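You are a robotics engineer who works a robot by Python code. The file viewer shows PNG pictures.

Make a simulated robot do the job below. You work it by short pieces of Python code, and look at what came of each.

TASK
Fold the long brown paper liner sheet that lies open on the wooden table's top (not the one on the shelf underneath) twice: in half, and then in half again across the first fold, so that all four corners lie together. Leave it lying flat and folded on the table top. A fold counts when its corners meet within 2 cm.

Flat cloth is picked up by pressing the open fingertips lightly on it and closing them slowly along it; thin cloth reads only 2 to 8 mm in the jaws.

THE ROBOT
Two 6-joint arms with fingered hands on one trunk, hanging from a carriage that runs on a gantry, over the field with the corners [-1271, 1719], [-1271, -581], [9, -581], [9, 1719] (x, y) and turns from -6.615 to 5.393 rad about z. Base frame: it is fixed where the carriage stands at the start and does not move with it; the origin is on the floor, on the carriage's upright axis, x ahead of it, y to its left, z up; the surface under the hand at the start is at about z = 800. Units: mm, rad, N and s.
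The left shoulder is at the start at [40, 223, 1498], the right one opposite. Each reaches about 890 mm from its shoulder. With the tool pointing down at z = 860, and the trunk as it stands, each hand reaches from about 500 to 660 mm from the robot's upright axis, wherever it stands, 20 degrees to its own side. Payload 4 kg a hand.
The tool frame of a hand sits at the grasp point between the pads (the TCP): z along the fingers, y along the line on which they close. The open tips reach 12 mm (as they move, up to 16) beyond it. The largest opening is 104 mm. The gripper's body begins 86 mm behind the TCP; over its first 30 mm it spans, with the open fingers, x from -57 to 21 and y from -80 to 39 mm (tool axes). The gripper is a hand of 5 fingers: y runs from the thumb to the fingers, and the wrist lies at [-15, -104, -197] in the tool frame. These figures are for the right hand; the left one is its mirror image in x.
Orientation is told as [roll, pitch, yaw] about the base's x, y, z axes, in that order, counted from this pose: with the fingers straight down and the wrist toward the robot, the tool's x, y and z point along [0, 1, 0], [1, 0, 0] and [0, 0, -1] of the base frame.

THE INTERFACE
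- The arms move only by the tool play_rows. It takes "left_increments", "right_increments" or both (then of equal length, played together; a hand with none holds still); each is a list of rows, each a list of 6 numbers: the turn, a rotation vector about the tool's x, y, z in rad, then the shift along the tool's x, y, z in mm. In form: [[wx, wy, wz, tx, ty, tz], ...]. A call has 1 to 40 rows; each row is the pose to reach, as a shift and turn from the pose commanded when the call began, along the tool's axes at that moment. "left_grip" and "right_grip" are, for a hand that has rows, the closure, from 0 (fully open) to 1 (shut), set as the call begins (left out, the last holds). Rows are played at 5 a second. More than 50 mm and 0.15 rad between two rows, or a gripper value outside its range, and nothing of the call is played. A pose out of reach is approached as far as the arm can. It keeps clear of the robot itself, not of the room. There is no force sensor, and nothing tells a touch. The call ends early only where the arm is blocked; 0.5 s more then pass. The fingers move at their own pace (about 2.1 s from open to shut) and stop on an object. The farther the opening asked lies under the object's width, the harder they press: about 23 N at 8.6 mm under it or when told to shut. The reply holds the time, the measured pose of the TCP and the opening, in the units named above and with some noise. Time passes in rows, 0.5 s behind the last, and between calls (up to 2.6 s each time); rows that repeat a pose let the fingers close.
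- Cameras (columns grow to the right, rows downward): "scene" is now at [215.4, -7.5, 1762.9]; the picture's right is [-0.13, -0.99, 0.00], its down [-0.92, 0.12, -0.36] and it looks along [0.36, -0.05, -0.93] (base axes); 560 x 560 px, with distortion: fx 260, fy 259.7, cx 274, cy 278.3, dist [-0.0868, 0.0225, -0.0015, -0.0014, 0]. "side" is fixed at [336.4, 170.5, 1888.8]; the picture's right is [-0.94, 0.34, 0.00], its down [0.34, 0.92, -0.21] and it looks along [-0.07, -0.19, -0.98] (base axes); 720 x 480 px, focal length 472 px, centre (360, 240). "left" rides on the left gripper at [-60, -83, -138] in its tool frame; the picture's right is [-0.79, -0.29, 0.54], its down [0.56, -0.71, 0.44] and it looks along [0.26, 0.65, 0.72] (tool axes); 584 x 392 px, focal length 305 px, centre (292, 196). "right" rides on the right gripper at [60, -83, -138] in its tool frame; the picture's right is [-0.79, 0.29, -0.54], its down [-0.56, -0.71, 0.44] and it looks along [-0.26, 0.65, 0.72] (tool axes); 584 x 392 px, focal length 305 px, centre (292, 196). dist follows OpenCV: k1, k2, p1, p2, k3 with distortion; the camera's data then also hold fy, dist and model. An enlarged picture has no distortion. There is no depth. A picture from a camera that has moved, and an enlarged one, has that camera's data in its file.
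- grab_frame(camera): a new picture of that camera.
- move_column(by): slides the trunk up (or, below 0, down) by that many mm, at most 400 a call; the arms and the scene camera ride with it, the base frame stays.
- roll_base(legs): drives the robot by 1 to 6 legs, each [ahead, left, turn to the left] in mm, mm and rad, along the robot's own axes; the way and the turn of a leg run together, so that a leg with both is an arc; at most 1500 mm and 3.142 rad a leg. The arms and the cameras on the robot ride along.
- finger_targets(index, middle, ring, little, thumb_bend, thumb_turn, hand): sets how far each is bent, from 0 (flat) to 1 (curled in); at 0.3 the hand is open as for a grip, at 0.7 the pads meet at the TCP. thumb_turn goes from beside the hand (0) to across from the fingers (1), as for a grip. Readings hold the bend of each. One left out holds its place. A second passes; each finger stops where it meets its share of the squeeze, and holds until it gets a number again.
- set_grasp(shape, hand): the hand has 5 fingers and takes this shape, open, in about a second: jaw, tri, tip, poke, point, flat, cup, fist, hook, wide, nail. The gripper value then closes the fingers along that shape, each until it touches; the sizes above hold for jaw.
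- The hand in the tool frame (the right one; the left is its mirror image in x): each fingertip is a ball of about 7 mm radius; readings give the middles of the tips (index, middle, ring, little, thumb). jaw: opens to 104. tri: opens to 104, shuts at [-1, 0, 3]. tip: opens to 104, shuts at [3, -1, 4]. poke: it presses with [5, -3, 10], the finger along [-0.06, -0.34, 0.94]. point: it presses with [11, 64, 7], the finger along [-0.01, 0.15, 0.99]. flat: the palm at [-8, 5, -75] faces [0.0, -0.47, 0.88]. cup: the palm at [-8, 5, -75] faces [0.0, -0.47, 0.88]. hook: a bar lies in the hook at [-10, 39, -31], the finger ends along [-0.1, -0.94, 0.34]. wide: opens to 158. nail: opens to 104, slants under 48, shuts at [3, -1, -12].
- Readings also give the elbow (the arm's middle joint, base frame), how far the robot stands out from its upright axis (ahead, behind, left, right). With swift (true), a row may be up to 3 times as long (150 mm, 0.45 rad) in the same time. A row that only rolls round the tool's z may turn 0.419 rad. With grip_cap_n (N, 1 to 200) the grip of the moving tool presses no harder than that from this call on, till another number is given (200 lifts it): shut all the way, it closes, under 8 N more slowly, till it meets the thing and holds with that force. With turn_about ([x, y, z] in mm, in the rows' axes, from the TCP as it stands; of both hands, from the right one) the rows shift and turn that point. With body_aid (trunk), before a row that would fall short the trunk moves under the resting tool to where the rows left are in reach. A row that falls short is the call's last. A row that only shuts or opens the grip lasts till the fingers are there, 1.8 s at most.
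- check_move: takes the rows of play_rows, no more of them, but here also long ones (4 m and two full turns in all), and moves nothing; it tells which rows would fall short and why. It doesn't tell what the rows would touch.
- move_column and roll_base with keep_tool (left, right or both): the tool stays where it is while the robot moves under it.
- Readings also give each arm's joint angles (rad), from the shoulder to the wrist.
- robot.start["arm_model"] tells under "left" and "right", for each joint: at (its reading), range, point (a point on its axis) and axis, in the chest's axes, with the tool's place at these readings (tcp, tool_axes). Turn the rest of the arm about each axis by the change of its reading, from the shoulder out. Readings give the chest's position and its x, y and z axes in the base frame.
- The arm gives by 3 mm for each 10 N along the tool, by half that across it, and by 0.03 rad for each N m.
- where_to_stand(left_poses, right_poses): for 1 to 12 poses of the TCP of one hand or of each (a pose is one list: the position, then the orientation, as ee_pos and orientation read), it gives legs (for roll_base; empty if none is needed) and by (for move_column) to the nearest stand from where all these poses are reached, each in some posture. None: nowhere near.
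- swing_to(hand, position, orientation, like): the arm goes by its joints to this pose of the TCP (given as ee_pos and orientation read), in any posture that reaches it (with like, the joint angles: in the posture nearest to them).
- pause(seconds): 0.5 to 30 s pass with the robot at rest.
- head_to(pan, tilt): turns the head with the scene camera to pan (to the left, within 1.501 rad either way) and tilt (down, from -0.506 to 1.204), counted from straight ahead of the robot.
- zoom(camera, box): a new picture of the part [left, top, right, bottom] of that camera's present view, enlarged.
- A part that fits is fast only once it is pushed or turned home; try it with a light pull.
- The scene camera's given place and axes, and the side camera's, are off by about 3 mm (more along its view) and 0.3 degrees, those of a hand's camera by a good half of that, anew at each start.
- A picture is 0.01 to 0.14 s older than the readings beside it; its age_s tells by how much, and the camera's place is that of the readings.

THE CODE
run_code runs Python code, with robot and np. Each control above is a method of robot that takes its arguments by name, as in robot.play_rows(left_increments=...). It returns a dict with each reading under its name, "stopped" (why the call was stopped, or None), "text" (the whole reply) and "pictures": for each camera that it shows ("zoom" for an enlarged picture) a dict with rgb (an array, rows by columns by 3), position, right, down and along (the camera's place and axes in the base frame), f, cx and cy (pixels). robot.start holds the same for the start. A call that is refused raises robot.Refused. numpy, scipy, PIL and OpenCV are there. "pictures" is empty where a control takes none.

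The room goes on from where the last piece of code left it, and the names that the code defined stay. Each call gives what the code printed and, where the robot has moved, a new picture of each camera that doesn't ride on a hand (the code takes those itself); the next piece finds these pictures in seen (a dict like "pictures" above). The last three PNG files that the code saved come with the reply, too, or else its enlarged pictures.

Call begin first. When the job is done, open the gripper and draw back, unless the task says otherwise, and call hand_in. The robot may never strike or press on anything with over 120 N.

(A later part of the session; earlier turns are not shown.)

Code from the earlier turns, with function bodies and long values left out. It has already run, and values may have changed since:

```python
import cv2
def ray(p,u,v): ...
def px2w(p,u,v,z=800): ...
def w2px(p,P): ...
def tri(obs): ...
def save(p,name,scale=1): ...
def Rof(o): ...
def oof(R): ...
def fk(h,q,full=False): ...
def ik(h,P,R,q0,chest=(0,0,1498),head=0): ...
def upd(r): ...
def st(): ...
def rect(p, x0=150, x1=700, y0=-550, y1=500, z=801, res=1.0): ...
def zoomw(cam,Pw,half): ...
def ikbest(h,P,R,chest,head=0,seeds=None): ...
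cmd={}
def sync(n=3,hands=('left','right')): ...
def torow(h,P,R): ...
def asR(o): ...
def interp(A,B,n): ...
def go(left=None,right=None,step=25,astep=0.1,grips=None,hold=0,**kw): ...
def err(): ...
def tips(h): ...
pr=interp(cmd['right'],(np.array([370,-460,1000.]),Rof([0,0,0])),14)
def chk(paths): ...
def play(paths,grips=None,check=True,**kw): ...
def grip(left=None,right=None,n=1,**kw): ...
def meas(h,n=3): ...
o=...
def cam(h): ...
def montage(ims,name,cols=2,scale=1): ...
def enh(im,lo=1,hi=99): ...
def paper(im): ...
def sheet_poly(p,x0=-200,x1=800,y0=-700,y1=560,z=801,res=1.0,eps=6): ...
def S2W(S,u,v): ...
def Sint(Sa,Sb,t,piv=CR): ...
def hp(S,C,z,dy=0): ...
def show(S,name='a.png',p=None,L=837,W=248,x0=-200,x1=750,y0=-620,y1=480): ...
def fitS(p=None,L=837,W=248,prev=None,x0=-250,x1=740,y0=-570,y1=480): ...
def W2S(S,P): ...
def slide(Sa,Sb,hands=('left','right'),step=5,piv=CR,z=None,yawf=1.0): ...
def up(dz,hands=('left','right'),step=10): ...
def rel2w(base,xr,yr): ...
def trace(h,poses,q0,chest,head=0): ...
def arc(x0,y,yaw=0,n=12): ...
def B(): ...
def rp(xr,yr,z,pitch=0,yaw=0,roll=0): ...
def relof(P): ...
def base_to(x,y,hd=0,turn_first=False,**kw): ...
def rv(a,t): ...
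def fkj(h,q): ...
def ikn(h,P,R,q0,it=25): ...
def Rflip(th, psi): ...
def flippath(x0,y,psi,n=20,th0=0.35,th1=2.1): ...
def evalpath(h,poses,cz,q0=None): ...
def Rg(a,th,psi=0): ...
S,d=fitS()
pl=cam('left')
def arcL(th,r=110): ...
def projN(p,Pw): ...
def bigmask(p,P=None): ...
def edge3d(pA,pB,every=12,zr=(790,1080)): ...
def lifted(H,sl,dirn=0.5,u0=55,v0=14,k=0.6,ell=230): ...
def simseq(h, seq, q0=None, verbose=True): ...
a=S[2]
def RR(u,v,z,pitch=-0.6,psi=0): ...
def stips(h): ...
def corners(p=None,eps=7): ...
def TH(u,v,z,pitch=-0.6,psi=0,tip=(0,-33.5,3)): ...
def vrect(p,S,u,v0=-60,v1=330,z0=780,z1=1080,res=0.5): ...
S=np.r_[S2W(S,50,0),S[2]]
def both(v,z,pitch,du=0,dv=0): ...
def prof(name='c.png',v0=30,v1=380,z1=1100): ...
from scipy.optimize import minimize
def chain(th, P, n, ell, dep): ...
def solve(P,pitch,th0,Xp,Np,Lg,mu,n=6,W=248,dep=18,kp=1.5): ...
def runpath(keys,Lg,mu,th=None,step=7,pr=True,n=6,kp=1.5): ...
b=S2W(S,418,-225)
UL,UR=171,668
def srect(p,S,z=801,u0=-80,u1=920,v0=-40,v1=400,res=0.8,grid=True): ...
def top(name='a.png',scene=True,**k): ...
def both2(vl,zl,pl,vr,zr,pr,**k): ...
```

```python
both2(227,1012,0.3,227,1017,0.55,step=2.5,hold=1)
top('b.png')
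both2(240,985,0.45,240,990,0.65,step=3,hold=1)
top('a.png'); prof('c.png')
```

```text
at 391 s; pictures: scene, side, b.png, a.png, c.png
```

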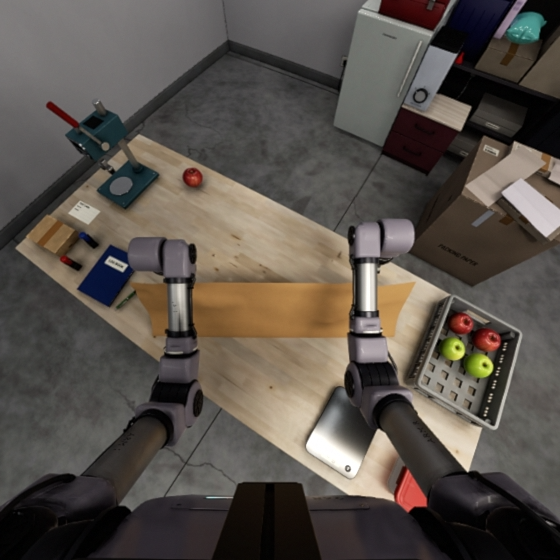

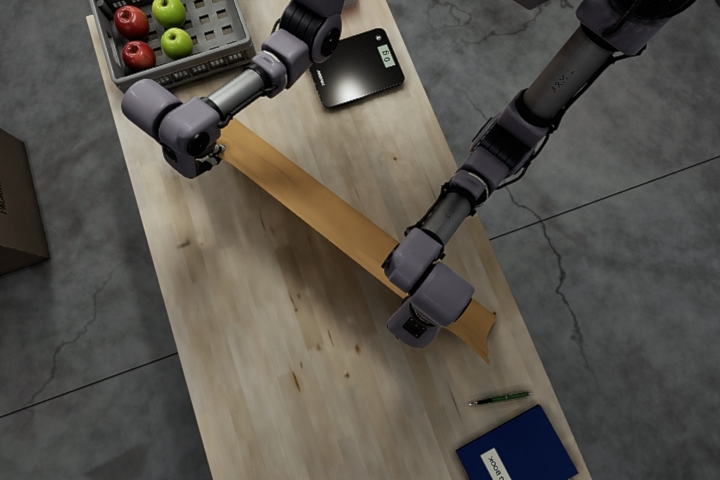

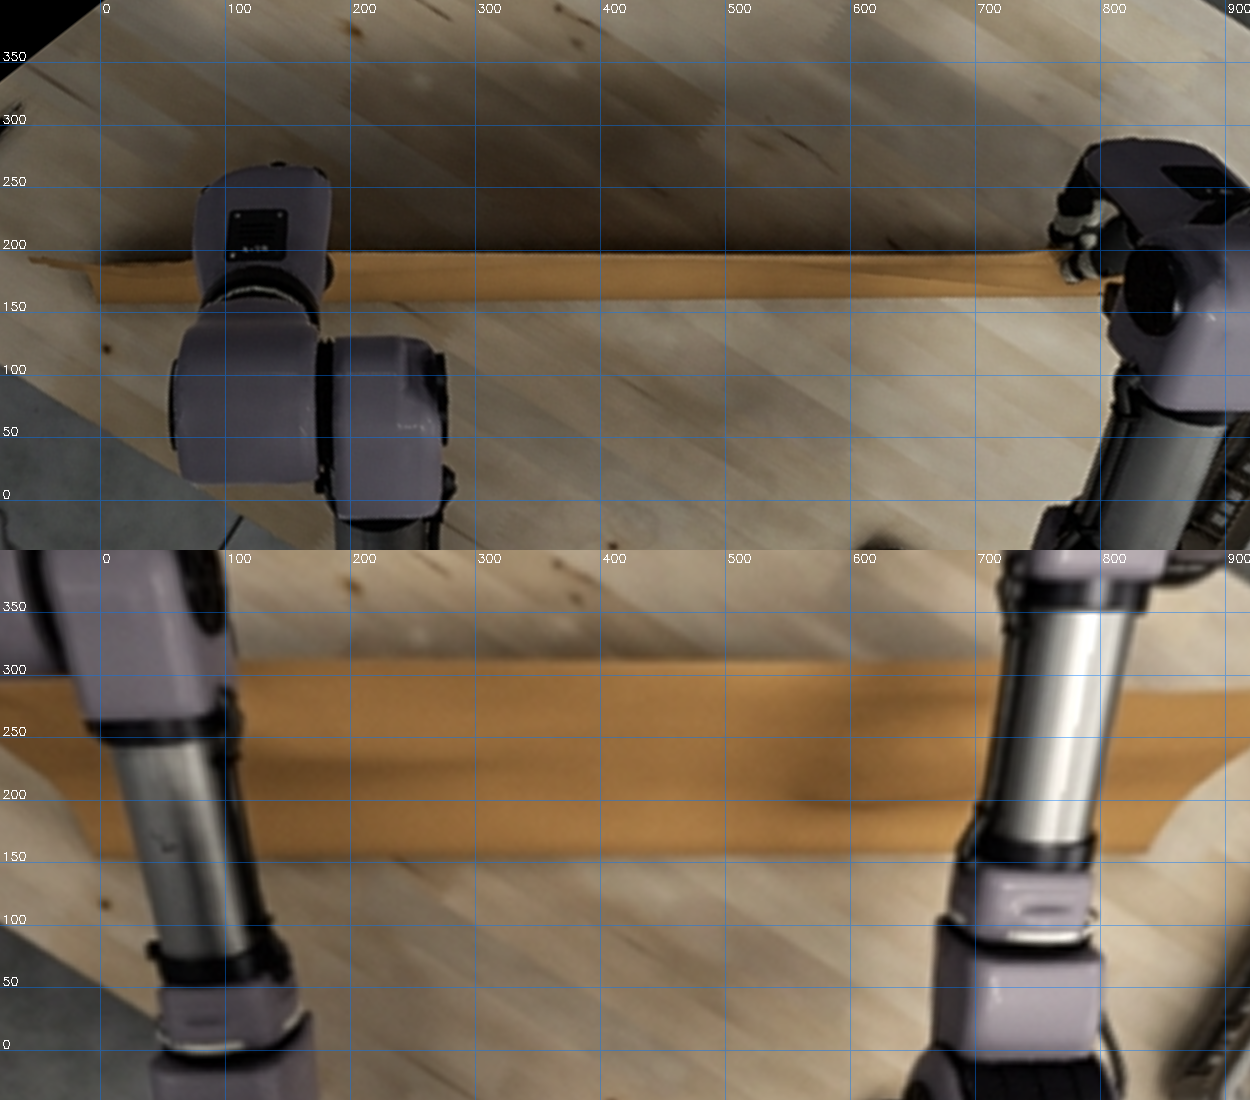

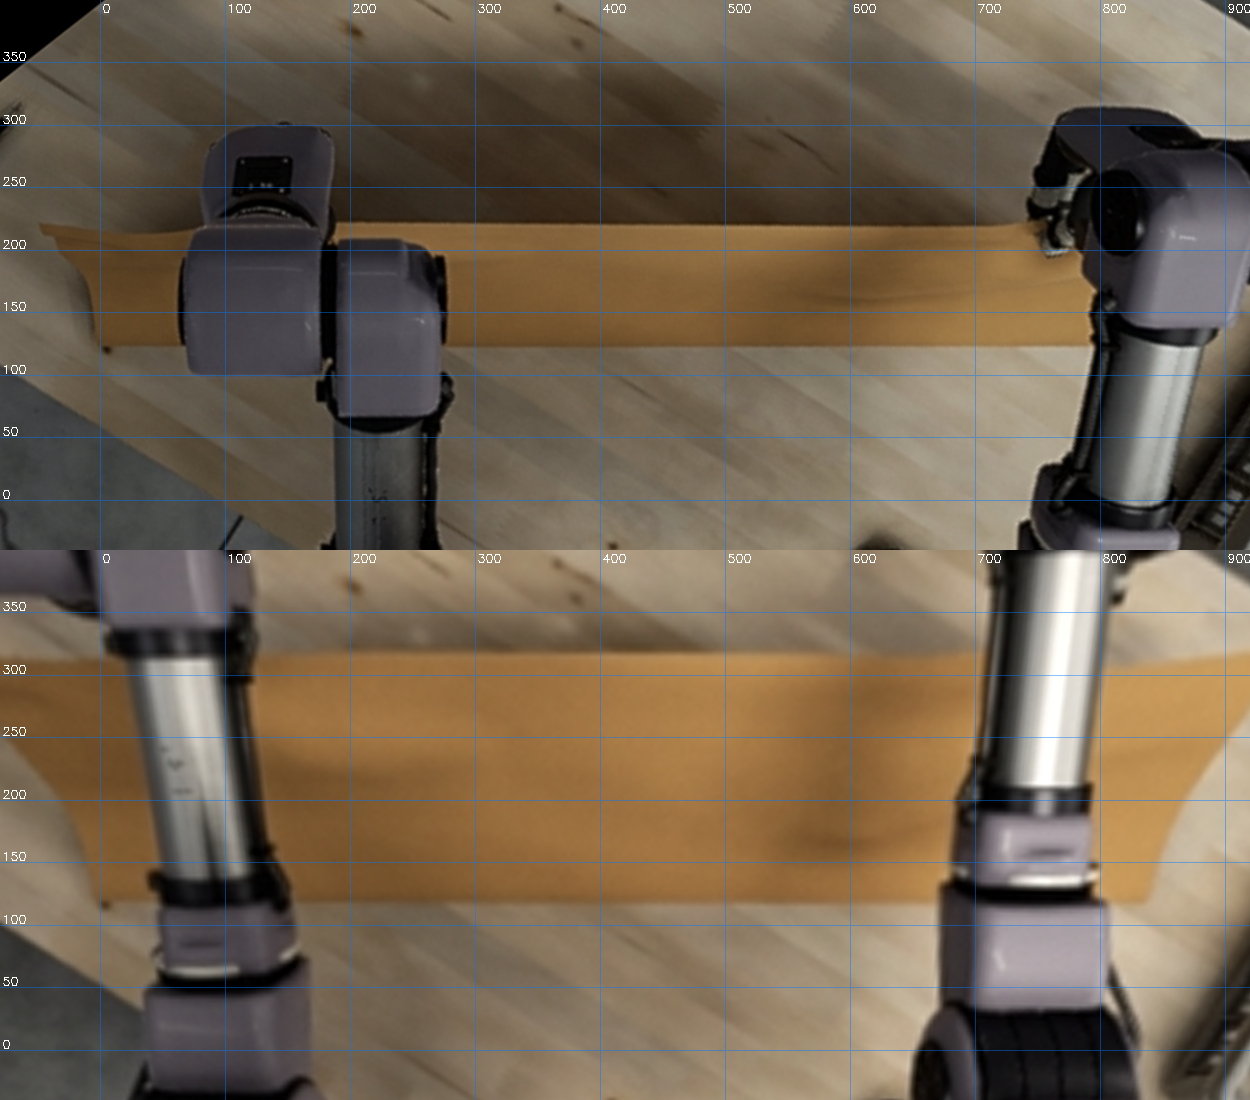

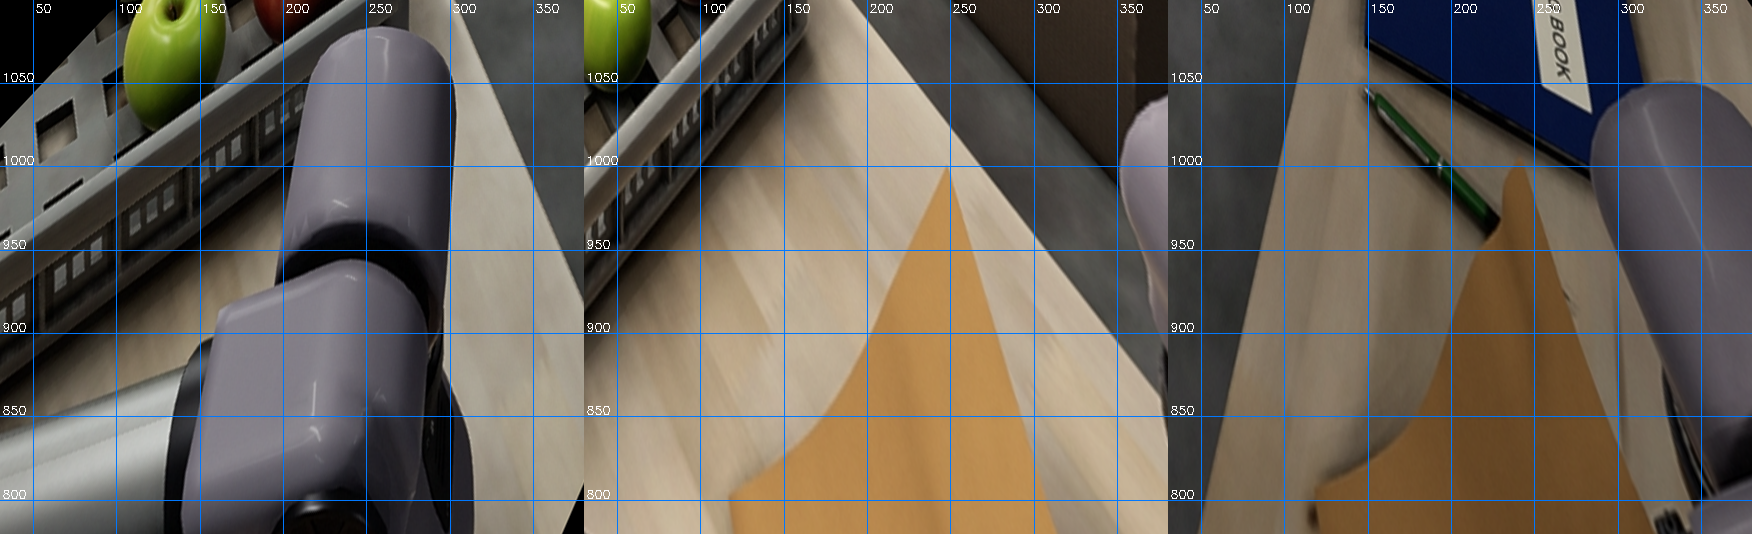

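```python
# mirrored: v'=240-v, pitch'=-pitch
paths=dict(
 H=[(0,987,-0.55),(25,1012,-0.3),(60,1020,-0.05),(110,1018,0.2),(150,1005,0.35),(175,980,0.5),(185,950,0.65),(180,910,0.75),(165,870,0.75),(140,840,0.75),(110,822,0.75)],
 I=[(0,987,-0.55),(25,1012,-0.3),(60,1012,-0.05),(110,1010,0.2),(150,1000,0.35),(180,980,0.5),(195,950,0.65),(190,910,0.75),(170,870,0.75),(145,840,0.75),(115,822,0.75)])
for nm,keys in paths.items():
  for Lg,mu,kp in [(80,0.3,0.7),(65,0.3,0.7),(80,0.2,0.7)]:
    print(nm,Lg,mu,kp); runpath(keys,Lg,mu,step=8,kp=kp,th=np.radians([22,20,22,30,50,68]))
```

```text
H 80 0.3 0.7
[  25.  1012.    -0.3] top [  21. 1030.] far [111. 801.] dir [13. 13. 17. 22. 29. 34.] hinge [-0.  3.  6.  7.  5.]
[  60.   1020.     -0.05] top [  60. 1038.] far [111. 801.] dir [ 0.  1.  5. 13. 23. 32.] hinge [ 0.  4.  8. 10.  8.]
[ 110.  1018.     0.2] top [ 115. 1035.] far [113. 800.] dir [-17. -19. -14.  -1.  17.  32.] hinge [-1.  5. 13. 18. 15.]
[ 150.   1005.      0.35] top [ 159. 1020.] far [113. 800.] dir [-31. -35. -31. -14.  11.  33.] hinge [-4.  4. 17. 26. 21.]
[175.  980.    0.5] top [188. 993.] far [113. 800.] dir [-45. -52. -47. -25.  11.  41.] hinge [-7.  5. 22. 36. 29.]
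[185.   950.     0.65] top [200. 960.] far [114. 800.] dir [-58. -67. -60. -31.  15.  52.] hinge [-9.  7. 29. 46. 37.]
[180.   910.     0.75] top [197. 916.] far [114. 800.] dir [-70. -81. -71. -34.  28.  75.] hinge [-10.   9.  37.  62.  47.]
[165.   870.     0.75] top [183. 872.] far [115. 800.] dir [-82. -96. -80. -26.  51.  90.] hinge [-13.  16.  53.  77.  39.]
[140.   840.     0.75] top [158. 838.] far [115. 801.] dir [ -95. -110.  -83.   -5.   76.   91.] hinge [-15.  27.  78.  81.  15.]
[110.   822.     0.75] top [127. 817.] far [115. 801.] dir [-105. -118.  -74.   31.   89.   91.] hinge [-13.  44. 105.  59.   2.]
H 65 0.3 0.7
[  25.  1012.    -0.3] top [  22. 1030.] far [106. 801.] dir [11. 10. 13. 20. 30. 38.] hinge [-1.  3.  7. 10.  9.]
[  60.   1020.     -0.05] top [  60. 1038.] far [106. 801.] dir [-1. -1.  2. 10. 22. 34.] hinge [-0.  3.  8. 12. 12.]
[ 110.  1018.     0.2] top [ 115. 1035.] far [108. 801.] dir [-16. -18. -16.  -6.  14.  33.] hinge [-2.  2. 10. 20. 19.]
[ 150.   1005.      0.35] top [ 158. 1021.] far [108. 801.] dir [-27. -32. -32. -21.   6.  34.] hinge [-5. -0. 12. 27. 28.]
[175.  980.    0.5] top [186. 994.] far [109. 801.] dir [-39. -47. -48. -33.   5.  44.] hinge [-7. -1. 15. 38. 39.]
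[185.   950.     0.65] top [199. 961.] far [109. 801.] dir [-51. -60. -61. -40.   9.  58.] hinge [-9. -1. 20. 49. 50.]
[180.   910.     0.75] top [196. 919.] far [111. 800.] dir [-62. -71. -70. -42.  23.  87.] hinge [-10.   2.  28.  65.  63.]
[165.   870.     0.75] top [183. 874.] far [113. 801.] dir [-77. -92. -82. -32.  54.  90.] hinge [-14.  10.  50.  86.  36.]
[140.   840.     0.75] top [158. 840.] far [113. 801.] dir [ -90. -105.  -83.   -7.   83.   91.] hinge [-15.  22.  77.  90.   7.]
[110.   822.     0.75] top [128. 818.] far [113. 801.] dir [-102. -117.  -78.   30.   90.   91.] hinge [-14.  39. 108.  60.   1.]
H 80 0.2 0.7
[  25.  1012.    -0.3] top [  21. 1030.] far [110. 801.] dir [13. 13. 16. 22. 29. 35.] hinge [-0.  3.  6.  7.  6.]
[  60.   1020.     -0.05] top [  60. 1038.] far [111. 801.] dir [ 0.  1.  5. 13. 23. 31.] hinge [ 0.  4.  8. 10.  8.]
[ 110.  1018.     0.2] top [ 115. 1035.] far [114. 800.] dir [-17. -18. -13.  -1.  17.  32.] hinge [-1.  5. 13. 18. 15.]
[ 150.   1005.      0.35] top [ 159. 1020.] far [116. 800.] dir [-31. -35. -30. -14.  12.  34.] hinge [-4.  5. 17. 26. 21.]
[175.  980.    0.5] top [188. 993.] far [116. 800.] dir [-45. -52. -46. -24.  12.  42.] hinge [-7.  5. 23. 36. 30.]
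[185.   950.     0.65] top [200. 960.] far [116. 800.] dir [-58. -66. -59. -30.  17.  54.] hinge [-8.  7. 29. 47. 37.]
[180.   910.     0.75] top [197. 916.] far [117. 800.] dir [-70. -80. -70. -32.  30.  77.] hinge [-10.  10.  37.  62.  47.]
[165.   870.     0.75] top [183. 872.] far [123. 801.] dir [-83. -95. -77. -19.  58.  90.] hinge [-13.  18.  58.  77.  32.]
[140.   840.     0.75] top [158. 838.] far [123. 801.] dir [ -95. -108.  -78.    5.   83.   91.] hinge [-13.  30.  83.  77.   8.]
[110.   822.     0.75] top [127. 817.] far [123. 801.] dir [-106. -117.  -67.   42.   90.   91.] hinge [-11.  50. 109.  48.   1.]
I 80 0.3 0.7
[  25.  1012.    -0.3] top [  21. 1030.] far [111. 801.] dir [13. 13. 17. 22. 29. 34.] hinge [-0.  3.  6.  7.  5.]
[  60.   1012.     -0.05] top [  61. 1030.] far [112. 801.] dir [-5. -6. -0. 13. 30. 44.] hinge [-1.  6. 13. 18. 14.]
[ 110.  1010.     0.2] top [ 116. 1027.] far [114. 800.] dir [-21. -24. -18.  -2.  22.  42.] hinge [-3.  6. 16. 24. 19.]
[ 150.   1000.      0.35] top [ 160. 1015.] far [115. 800.] dir [-33. -38. -33. -14.  14.  38.] hinge [-5.  5. 18. 29. 24.]
[180.  980.    0.5] top [193. 993.] far [115. 800.] dir [-45. -52. -48. -26.  10.  39.] hinge [-7.  5. 22. 36. 29.]
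[195.   950.     0.65] top [210. 959.] far [115. 800.] dir [-59. -68. -62. -34.  11.  48.] hinge [-9.  6. 28. 45. 37.]
[190.   910.     0.75] top [207. 916.] far [116. 800.] dir [-71. -83. -74. -38.  22.  69.] hinge [-11.   9.  36.  60.  47.]
[170.   870.     0.75] top [188. 872.] far [116. 800.] dir [-82. -96. -81. -30.  48.  90.] hinge [-14.  15.  51.  77.  42.]
[145.   840.     0.75] top [163. 838.] far [116. 801.] dir [ -95. -111.  -85.   -9.   73.   91.] hinge [-15.  26.  76.  82.  18.]
[115.   822.     0.75] top [132. 817.] far [116. 801.] dir [-105. -118.  -77.   26.   89.   91.] hinge [-13.  41. 103.  64.   2.]
I 65 0.3 0.7
[  25.  1012.    -0.3] top [  22. 1030.] far [106. 801.] dir [11. 10. 13. 20. 30. 38.] hinge [-1.  3.  7. 10.  9.]
[  60.   1012.     -0.05] top [  61. 1030.] far [107. 801.] dir [-5. -7. -3.  9. 28. 47.] hinge [-2.  4. 12. 20. 18.]
[ 110.  1010.     0.2] top [ 116. 1027.] far [109. 801.] dir [-19. -22. -20.  -7.  18.  44.] hinge [-3.  2. 13. 26. 25.]
[ 150.   1000.      0.35] top [ 159. 1016.] far [110. 801.] dir [-29. -34. -35. -21.   9.  40.] hinge [-5. -0. 13. 30. 31.]
[180.  980.    0.5] top [191. 994.] far [111. 801.] dir [-40. -47. -49. -34.   3.  42.] hinge [-8. -2. 15. 37. 39.]
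[195.   950.     0.65] top [209. 961.] far [111. 800.] dir [-52. -61. -63. -43.   4.  53.] hinge [-10.  -2.  19.  47.  49.]
[190.   910.     0.75] top [206. 918.] far [112. 800.] dir [-63. -74. -73. -47.  17.  80.] hinge [-11.   1.  26.  64.  63.]
[170.   870.     0.75] top [188. 874.] far [114. 801.] dir [-77. -92. -83. -36.  50.  90.] hinge [-15.   8.  47.  86.  40.]
[145.   840.     0.75] top [163. 840.] far [114. 801.] dir [ -90. -106.  -86.  -12.   80.   91.] hinge [-16.  20.  74.  92.  11.]
[115.   822.     0.75] top [133. 818.] far [114. 801.] dir [-102. -117.  -80.   24.   90.   91.] hinge [-15.  37. 105.  65.   1.]
I 80 0.2 0.7
[  25.  1012.    -0.3] top [  21. 1030.] far [110. 801.] dir [13. 13. 16. 22. 29. 35.] hinge [-0.  3.  6.  7.  6.]
[  60.   1012.     -0.05] top [  60. 1030.] far [125. 801.] dir [-1. -0.  6. 17. 31. 42.] hinge [ 1.  6. 11. 14. 11.]
[ 110.  1010.     0.2] top [ 113. 1028.] far [166. 801.] dir [-9. -6.  2. 16. 32. 45.] hinge [ 3.  8. 14. 17. 13.]
[ 150.   1000.      0.35] top [ 154. 1018.] far [221. 801.] dir [-12.  -5.   6.  21.  40.  54.] hinge [ 7. 11. 16. 19. 14.]
[180.  980.    0.5] top [184. 997.] far [273. 801.] dir [-14.  -3.  11.  31.  53.  69.] hinge [11. 14. 20. 22. 16.]
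[195.   950.     0.65] top [200. 967.] far [309. 801.] dir [-16.  -1.  18.  43.  70.  88.] hinge [15. 19. 25. 26. 18.]
[190.   910.     0.75] top [194. 927.] far [339. 801.] dir [-14.   9.  40.  71.  90.  90.] hinge [23. 30. 31. 19.  1.]
[170.   870.     0.75] top [170. 888.] far [358. 801.] dir [ 1. 37. 72. 90. 90. 90.] hinge [36. 35. 18.  0. -0.]
[145.   840.     0.75] top [137. 856.] far [358. 801.] dir [25. 65. 89. 90. 90. 90.] hinge [40. 24.  2. -0.  0.]
[115.   822.     0.75] top [103. 835.] far [337. 801.] dir [42. 84. 90. 90. 90. 90.] hinge [42.  6. -0. -0.  0.]
at 391 s; pictures: none, as the robot has not moved
```

```python
def bb(v,z,p,dp=0.1,**k): both2(v,z-2,p-dp*0.5,v,z+2,p+dp*1.5,**k)
bb(215,1011,0.3); bb(180,1018,0.05); bb(130,1016,-0.2); top('b.png')
bb(90,1003,-0.35,hold=1)
top('a.png'); prof('c.png',v0=0,v1=350)
```

```text
at 403 s; pictures: scene, side, b.png, a.png, c.png
```

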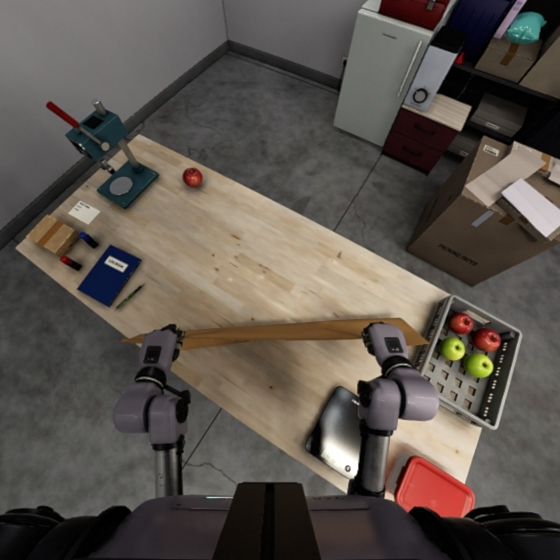

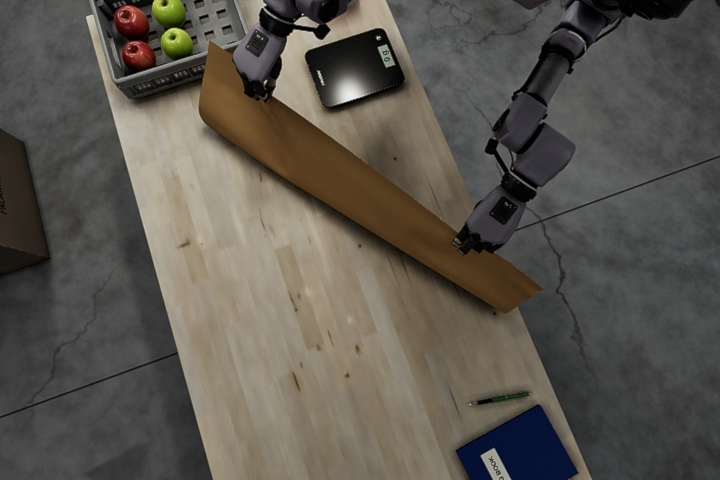

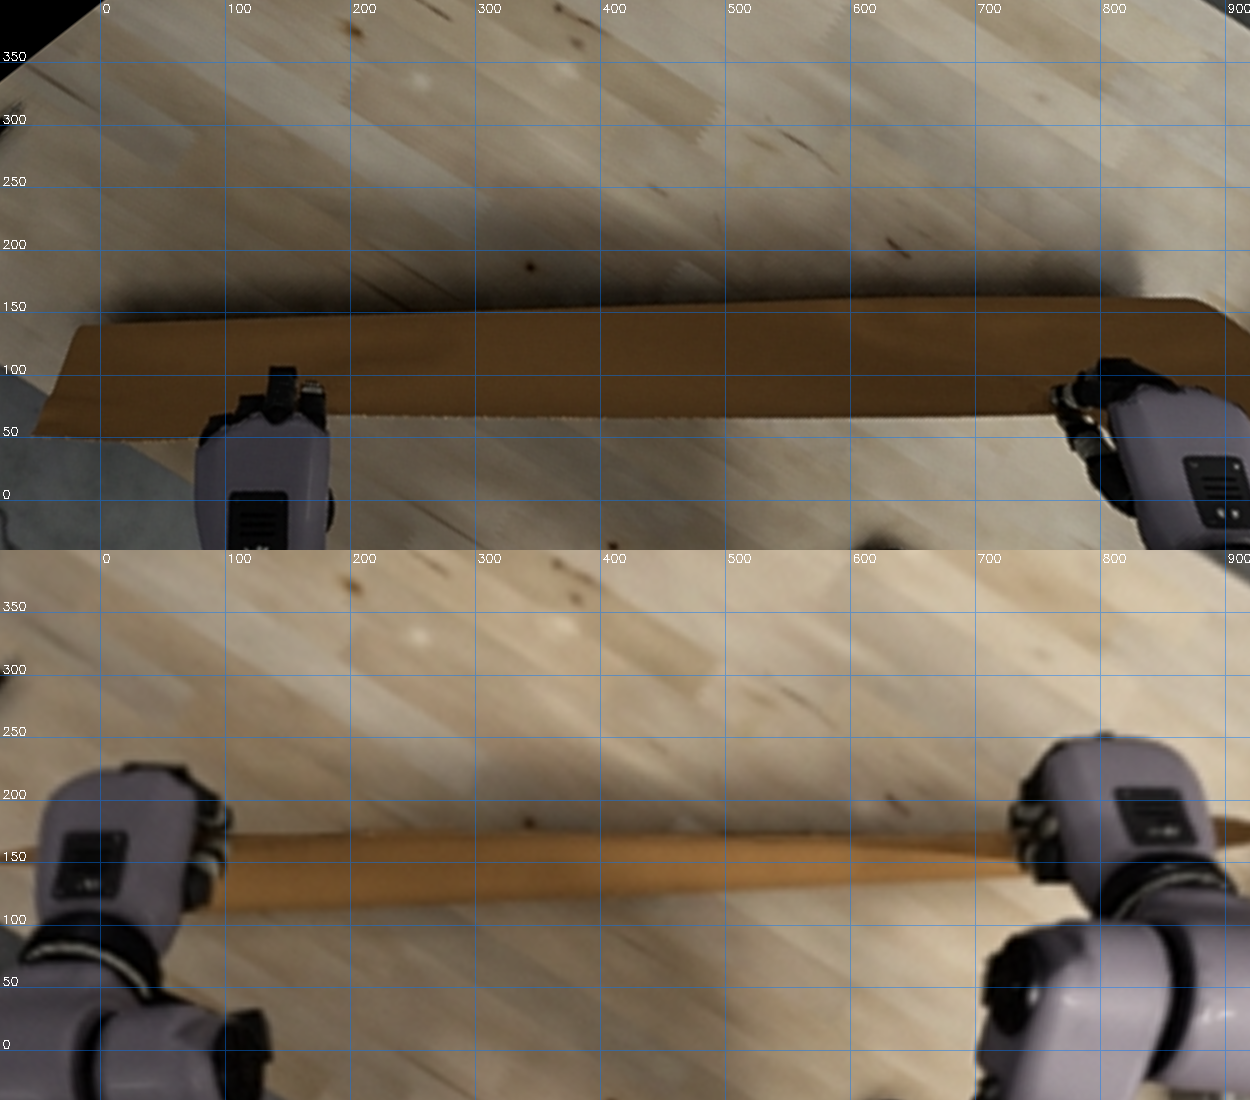

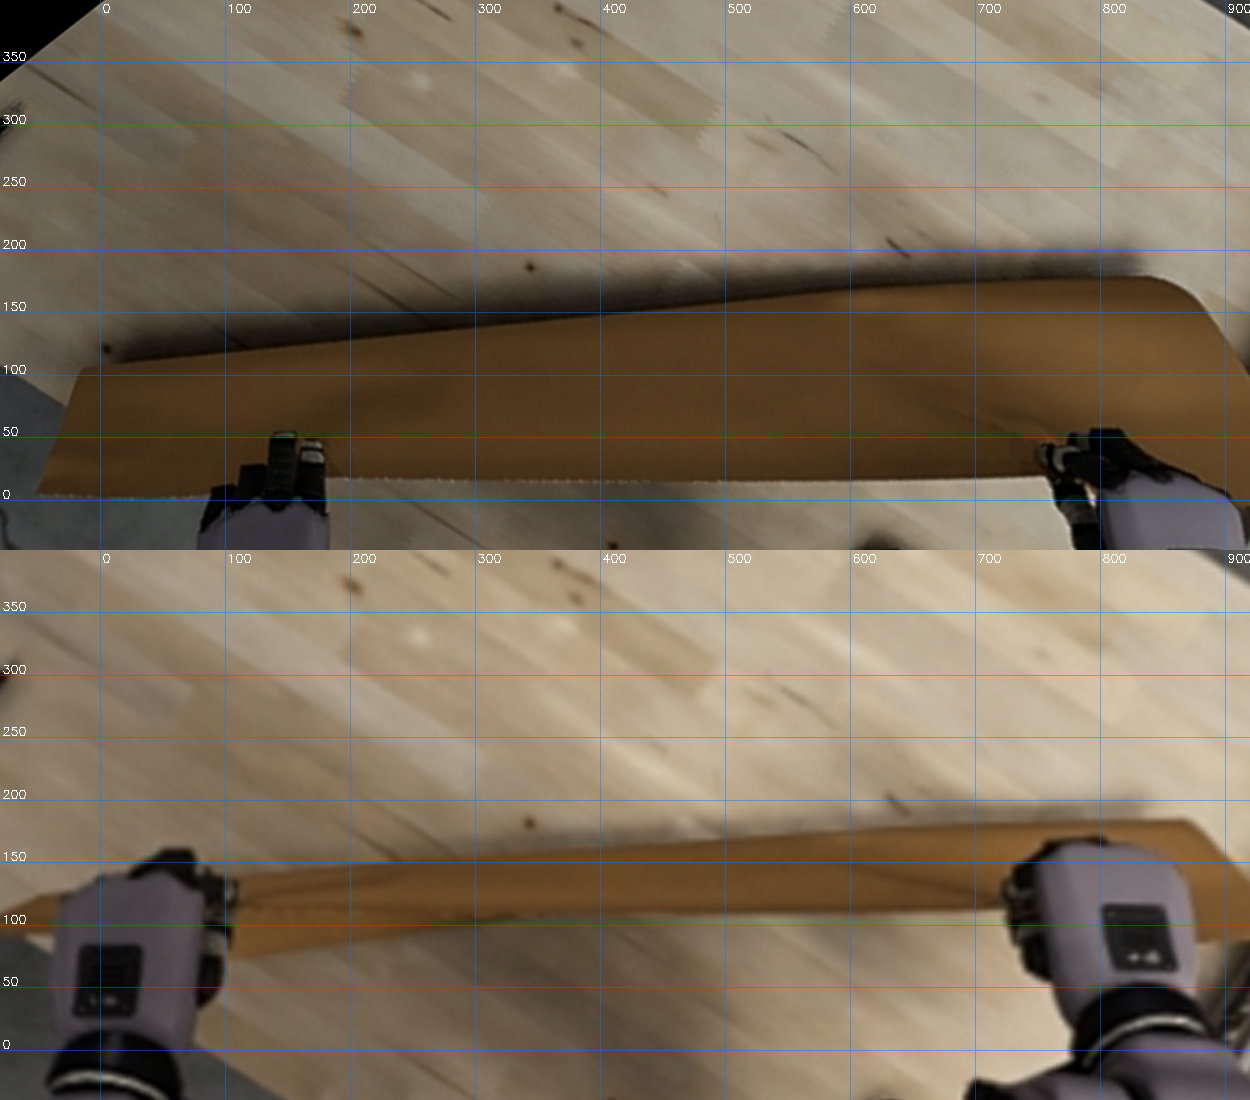

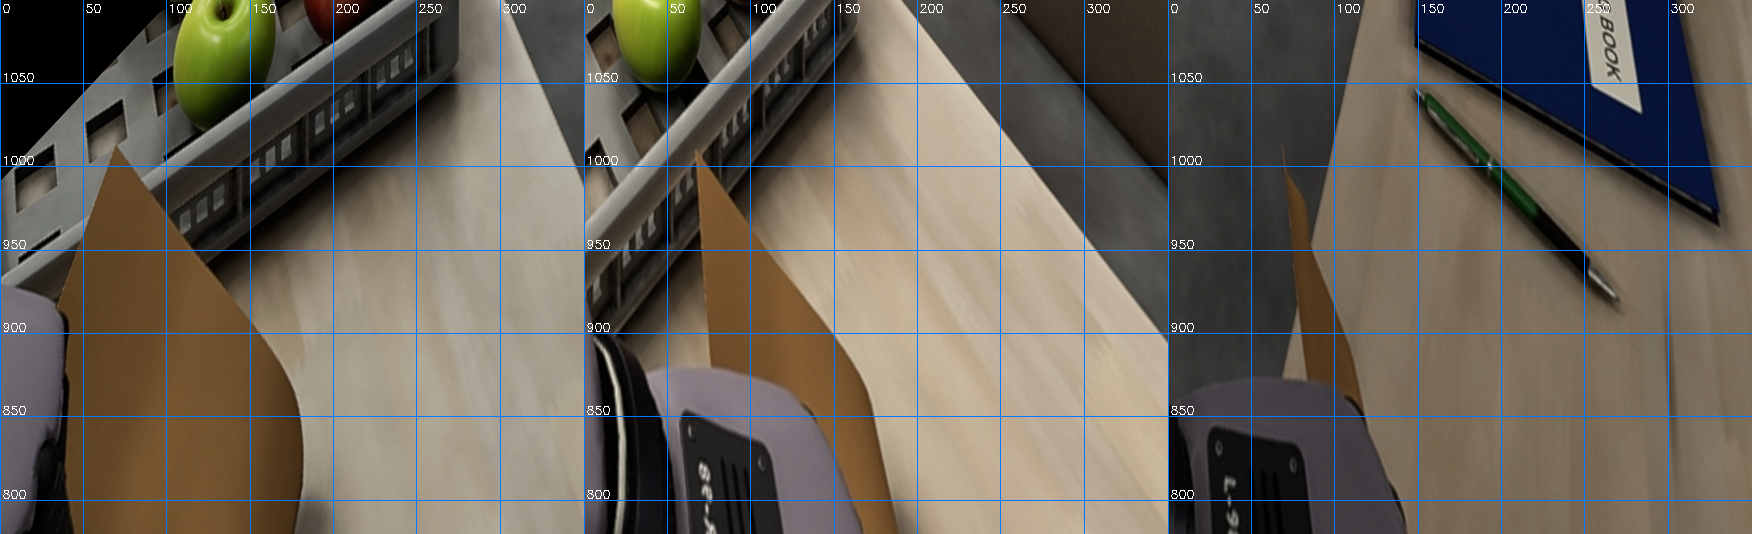

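```python
both2(130,1008,-0.25,140,1007,0.0)
UL,UR=171+20,668+20
both2(190,1003,-0.1,210,1003,0.15)
UL,UR=171+45,668+45
both2(255,998,0.0,285,1000,0.25)
# new frame along the hands' line
pl,pr=cmd['left'][0],cmd['right'][0]; d=pr-pl; a=np.arctan2(d[0],-d[1]); print(a,np.linalg.norm(d[:2]))
o=pl[:2]-S2W([0,0,a],171,255); S=np.array([o[0],o[1],a]); UL,UR=171,171+np.linalg.norm(d[:2]); print(S,UL,UR)
top('a.png')
for cz in [1230,1280]:
  for vb in [-400,-460]:
    out=[]
    for v,z,pt in [(255,1000,0.25),(150,1015,-0.1),(95,980,-0.5),(90,910,-0.75),(150,830,-0.75),(170,812,-0.5),(230,812,0)]:
        q,e,sv,m,ps=ikn('left',np.array([v-vb,248,z-cz]),Rof([0,pt,0]),[0.3,0,0,1.5,0,-1.2,0],40)
        out.append('%.2f/%.2f/%.1f'%(sv,m,q[5]) if e<5e-3 else '      x       ')
    print(cz,vb,out,'elbow z',round(ps[2,2]+cz))
```

```text
Traceback (most recent call last):
  File "code60", line 4, in <module>
    both2(190,1003,-0.1,210,1003,0.15)
    ~~~~~^^^^^^^^^^^^^^^^^^^^^^^^^^^^^
  File "code56", line 2, in both2
    def both2(vl,zl,pl,vr,zr,pr,**k): go(left=RR(UL,vl,zl,pl),right=RR(UR,vr,zr,pr),**{'step':4,'astep':0.04,**k})
                                      ~~^^^^^^^^^^^^^^^^^^^^^^^^^^^^^^^^^^^^^^^^^^^^^^^^^^^^^^^^^^^^^^^^^^^^^^^^^^
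  File "code7", line 39, in go
    return play({h:interp(cmd[h],t,n)+[t]*hold for h,t in T.items()},grips,**kw)
  File "code9", line 12, in play
    if bad: raise RuntimeError('would fall short: %s'%bad)
            ^^^^^^^^^^^^^^^^^^^^^^^^^^^^^^^^^^^^^^^^^^^^^^
RuntimeError: would fall short: [('left hand would fall short', "row 14, 15, 16, 17, 18, 19 (row 14: the arm would meet the robot's body; short by 5.0 mm and 0.017 rad; the last pose is in reach with the trunk moved by -50.0 mm; with body_aid the robot looks for a place from which the rows are in reach)")]
at 406 s; pictures: scene, side
```

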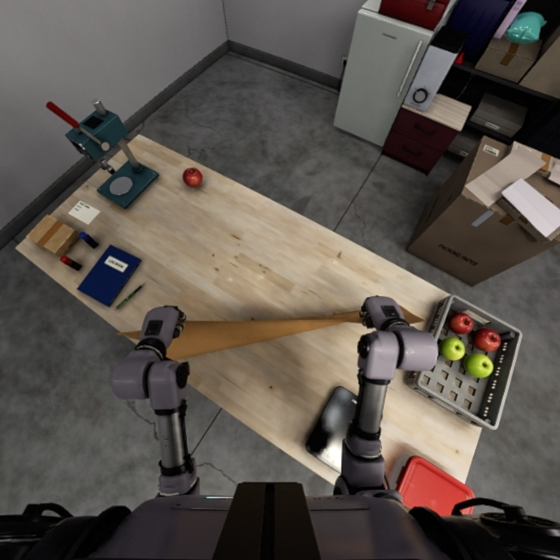

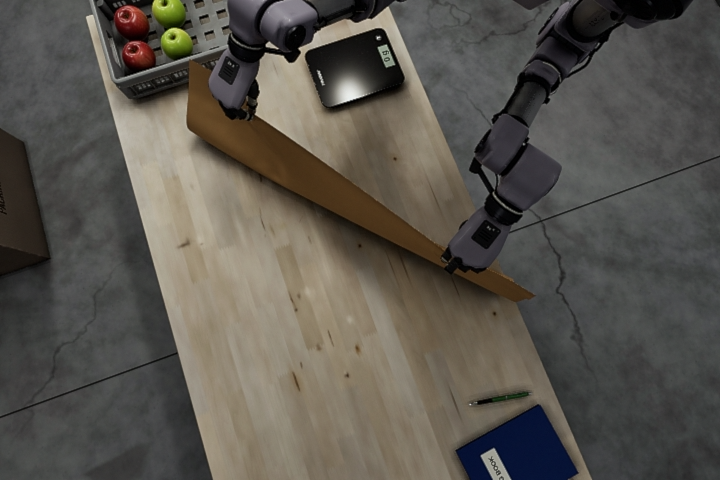

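```python
b=S2W(S,440,-400); base_to(b[0],b[1],S[2],keep_tool='both')
r=upd(robot.move_column(by=-130,keep_tool='both')); sync(); st()
print([np.round(np.r_[W2S(S,cmd[h][0]),cmd[h][0][2]],1) for h in cmd])
top('a.png'); montage([cam('left'),cam('right')],'r.png'); save(zoomw('scene',np.r_[S2W(S,60,80),850],70),'b.png')
```

```text
left [123.3, 82.2, 1007.9] [-0.004, -0.25, 0.554] w 0.0 q [0.222, -0.03, 0.0, 2.152, -0.019, -1.478, -0.014]
right [392.7, -333.2, 1008.2] [-0.002, -0.001, 0.556] w 0.0 q [0.417, -0.162, 0.0, 1.97, -0.161, -1.737, -0.065]
base [-187.5, -419.9, 0.554] chest [-188.6, -422.8, 1302.5] t 417.3
[array([ 171.9,  128.5, 1007.9]), array([ 667.1,  138. , 1008.2])]
at 417 s; pictures: scene, side, a.png, r.png, b.png
```

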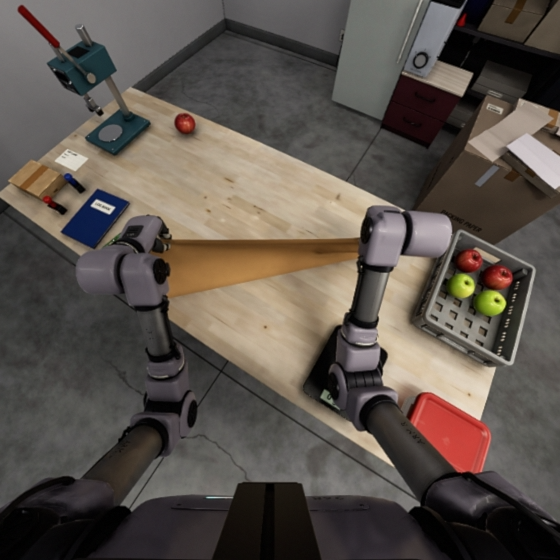

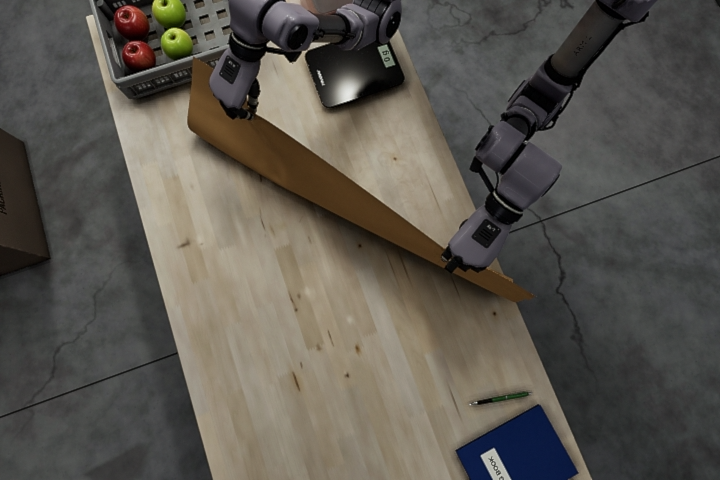

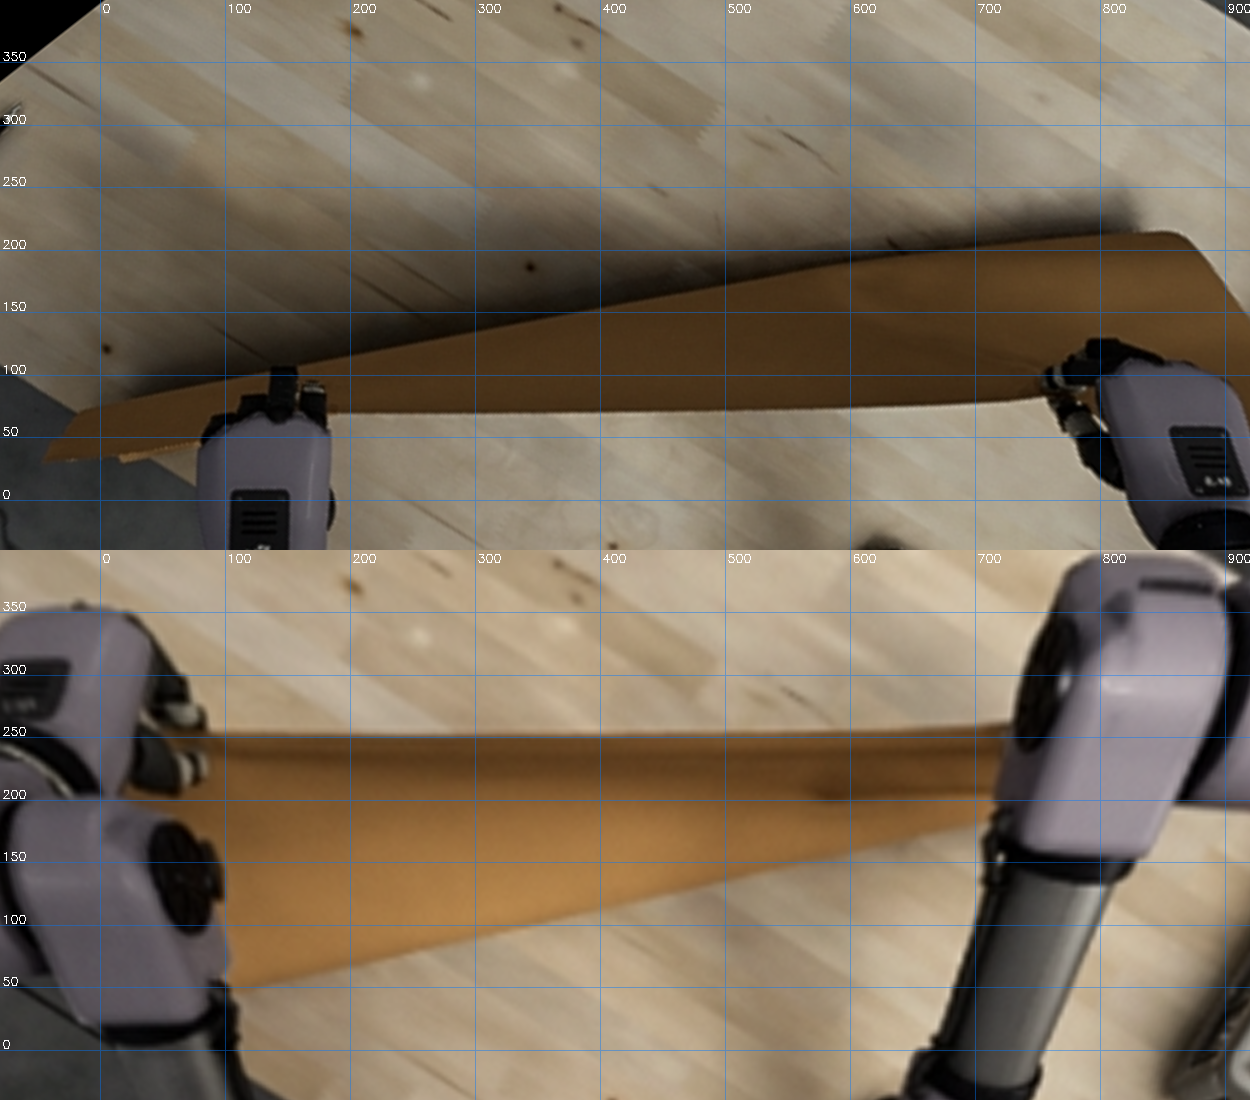

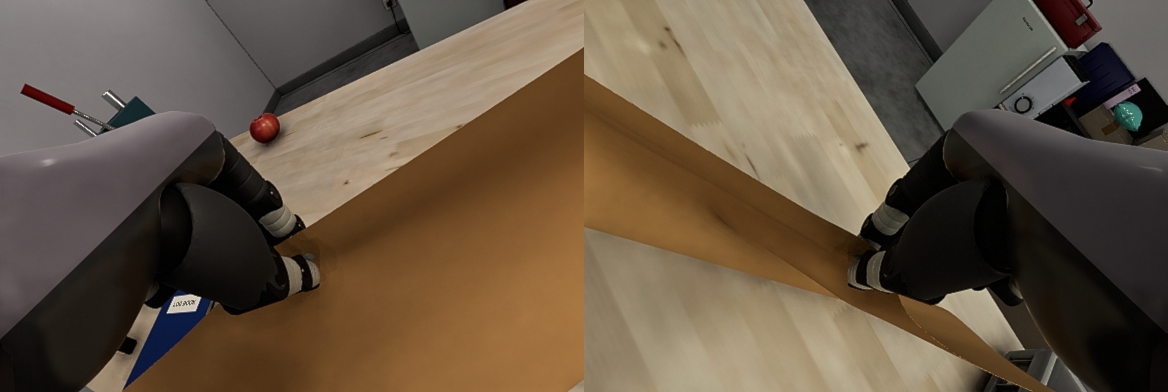

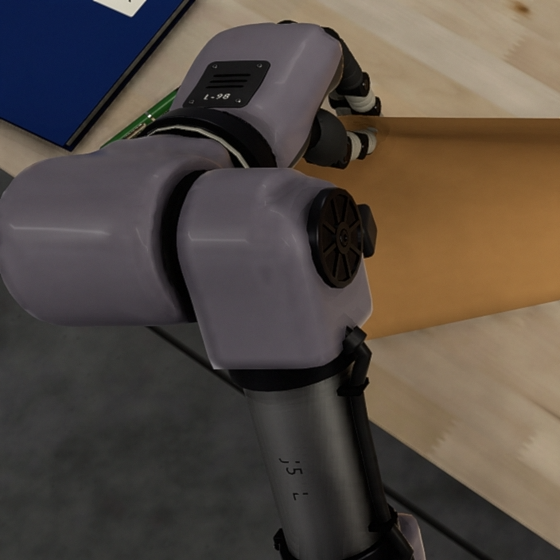

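```python
def reaction(h,d,pitch,Lg=80,kp=0.7,n=6,th0=None):
    # far edge fixed at v'=0, pinch at v'=+d (beyond), height h; returns Fx/N at the far edge
    ell=248/n; w=np.ones(n+1)*ell; w[[0,-1]]/=2; k=Lg**3/ell; kc=2000.
    def E(th):
        X=chain(th,(d,801+h),n,ell,18); pen=np.minimum(X[:,1]-801,0)
        return (w@(X[:,1]-800)+0.5*k*np.sum(np.diff(th)**2)+0.5*kp*k*(th[0]+pitch)**2+0.5*kc*pen@pen+0.5*kc*X[-1,0]**2)/1000
    th=minimize(E,th0,method='BFGS').x; X=chain(th,(d,801+h),n,ell,18)
    N=kc*np.maximum(801-X[:,1],0)
    return kc*X[-1,0]/max(N.sum(),1e-6),N.sum()/248,th
for Lg,kp in [(80,0.7),(80,0.2),(80,2.0)]:
    print(Lg,kp); th=np.radians([-12,-12,-8,0,12,22])
    for h,p in [(220,0.15),(210,0.3),(195,0.45),(175,0.6),(150,0.7),(120,0.75),(90,0.75),(60,0.75),(35,0.75),(15,0.75)]:
        out=[]
        for d in [-20,0,20,40,60,80]:
            f,N,t=reaction(h,d,p,Lg,kp,th0=th); out.append(f)
            if d==40: th2=t;N2=N
        th=th2; print(h,p,np.round(out,2),'N/W',round(N2,2),np.degrees(np.diff(th)).round())
```

```text
80 0.7
220 0.15 [       0.14        0.11        0.05       -0.03       -0.   36912625.26] N/W 1.12 [-5. -0.  8. 15. 13.]
210 0.3 [ 0.19  0.15  0.09  0.02 -0.07 -0.2 ] N/W 1.02 [-5.  3. 14. 22. 19.]
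195 0.45 [ 0.25  0.2   0.14  0.07 -0.01 -0.11] N/W 0.99 [-4.  6. 20. 30. 25.]
175 0.6 [ 0.31  0.26  0.2   0.12  0.03 -0.06] N/W 0.99 [-4.  8. 26. 39. 31.]
150 0.7 [ 0.4   0.35  0.27  0.18  0.08 -0.02] N/W 1.01 [-5. 11. 32. 49. 38.]
120 0.75 [0.27 0.25 0.26 0.26 0.14 0.01] N/W 1.06 [-6. 12. 38. 60. 45.]
90 0.75 [0.22 0.17 0.13 0.14 0.19 0.02] N/W 1.28 [-10.  16.  50.  71.  37.]
60 0.75 [0.04 0.11 0.05 0.02 0.05 0.02] N/W 1.48 [-14.  20.  62.  79.  29.]
35 0.75 [-0.09 -0.02 -0.03 -0.07 -0.04 -0.02] N/W 1.6 [-17.  21.  70.  86.  27.]
15 0.75 [-0.19 -0.1  -0.12 -0.16 -0.11 -0.11] N/W 1.65 [-21.  21.  73.  93.  28.]
80 0.2
220 0.15 [       0.14        0.1         0.04       -0.03        0.03 36215709.9 ] N/W 1.04 [-2.  2.  9. 13. 11.]
210 0.3 [ 0.18  0.14  0.09  0.02 -0.07 -0.19] N/W 0.97 [-1.  5. 14. 21. 17.]
195 0.45 [ 0.24  0.19  0.13  0.06 -0.02 -0.11] N/W 0.95 [-0.  8. 20. 29. 23.]
175 0.6 [ 0.31  0.26  0.19  0.11  0.03 -0.07] N/W 0.95 [ 0. 11. 26. 37. 29.]
150 0.7 [ 0.4   0.33  0.25  0.16  0.07 -0.04] N/W 0.97 [ 0. 13. 32. 47. 36.]
120 0.75 [ 0.26  0.25  0.28  0.23  0.11 -0.02] N/W 1.01 [ 0. 16. 39. 57. 42.]
90 0.75 [ 0.2   0.15  0.14  0.17  0.14 -0.02] N/W 1.15 [ 0. 20. 48. 67. 39.]
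60 0.75 [ 1.76  0.08  0.04  0.04 -1.62 -1.25] N/W 1.3 [-0. 25. 59. 74. 34.]
35 0.75 [-0.08  0.   -0.05 -0.05  0.01 -0.16] N/W 1.38 [-1. 27. 65. 80. 33.]
15 0.75 [-0.17 -0.08 -0.14 -0.12 -0.04 -0.32] N/W 1.4 [-2. 28. 67. 85. 36.]
80 2.0
220 0.15 [       0.15        0.11        0.05       -0.04       -0.04 37699840.8 ] N/W 1.19 [-8. -3.  7. 16. 14.]
210 0.3 [ 0.19  0.16  0.1   0.02 -0.07 -0.21] N/W 1.08 [-8.  1. 13. 24. 20.]
195 0.45 [ 0.25  0.21  0.15  0.08 -0.01 -0.12] N/W 1.04 [-8.  3. 19. 32. 26.]
175 0.6 [ 0.32  0.28  0.21  0.13  0.04 -0.06] N/W 1.03 [-8.  6. 25. 41. 33.]
150 0.7 [ 0.41  0.36  0.29  0.2   0.1  -0.02] N/W 1.05 [-10.   7.  31.  51.  40.]
120 0.75 [0.28 0.25 0.25 0.29 0.16 0.02] N/W 1.1 [-13.   8.  37.  63.  48.]
90 0.75 [0.2  0.18 0.13 0.12 0.16 0.05] N/W 1.43 [-22.  11.  52.  76.  34.]
60 0.75 [ 0.03  0.06  0.05 -0.    0.01  0.07] N/W 1.68 [-31.  13.  65.  87.  25.]
35 0.75 [-0.09 -0.05 -0.02 -0.11 -0.09 -0.01] N/W 1.84 [-39.  13.  73.  95.  22.]
15 0.75 [-0.2  -0.13 -0.11 -0.21 -0.17 -0.07] N/W 1.92 [-45.  11.  77. 103.  23.]
at 417 s; pictures: none, as the robot has not moved
```

```python
UL,UR=191,687
both2(200,1002,-0.1,230,1002,0.1,step=5)
UL,UR=216,712
both2(305,995,0.05,325,998,0.25,step=5)
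pl,pr=cmd['left'][0],cmd['right'][0]; d=pr-pl; a=np.arctan2(d[0],-d[1]); print(a,np.linalg.norm(d[:2]))
o=pl[:2]-S2W([0,0,a],171,305); S=np.array([o[0],o[1],a]); UL,UR=171,171+np.linalg.norm(d[:2]); print(S,UL,UR)
def bottom(us=(220,300,380,460,540,620),z=801,p=None):
    p=p or zoomw('scene',np.r_[S2W(S,418,200),830],140)
    im=srect(p,S,z=z,u0=0,u1=840,v0=0,v1=420,res=1.0,grid=False); m=paper(im); out=[]
    for u in us:
        col=m[:,u-3:u+4].mean(1)>0.5; idx=np.where(np.convolve(col,np.ones(5),'same')>=4)[0]
        out.append(420-idx.max()-1 if len(idx) else np.nan)
    out=np.array(out,float); ok=~np.isnan(out); c=np.polyfit(np.array(us)[ok],out[ok],1)
    return out,np.polyval(c,[UL,UR])
print(bottom()); top('a.png')
```

```text
0.5963007483037815 496.4030620372924
[-51.942 108.249   0.596] 171 667.4030620372923
(array([197., 202., 207., 213., 218., 225.]), array([193.081, 227.475]))
at 428 s; pictures: scene, side, a.png
```

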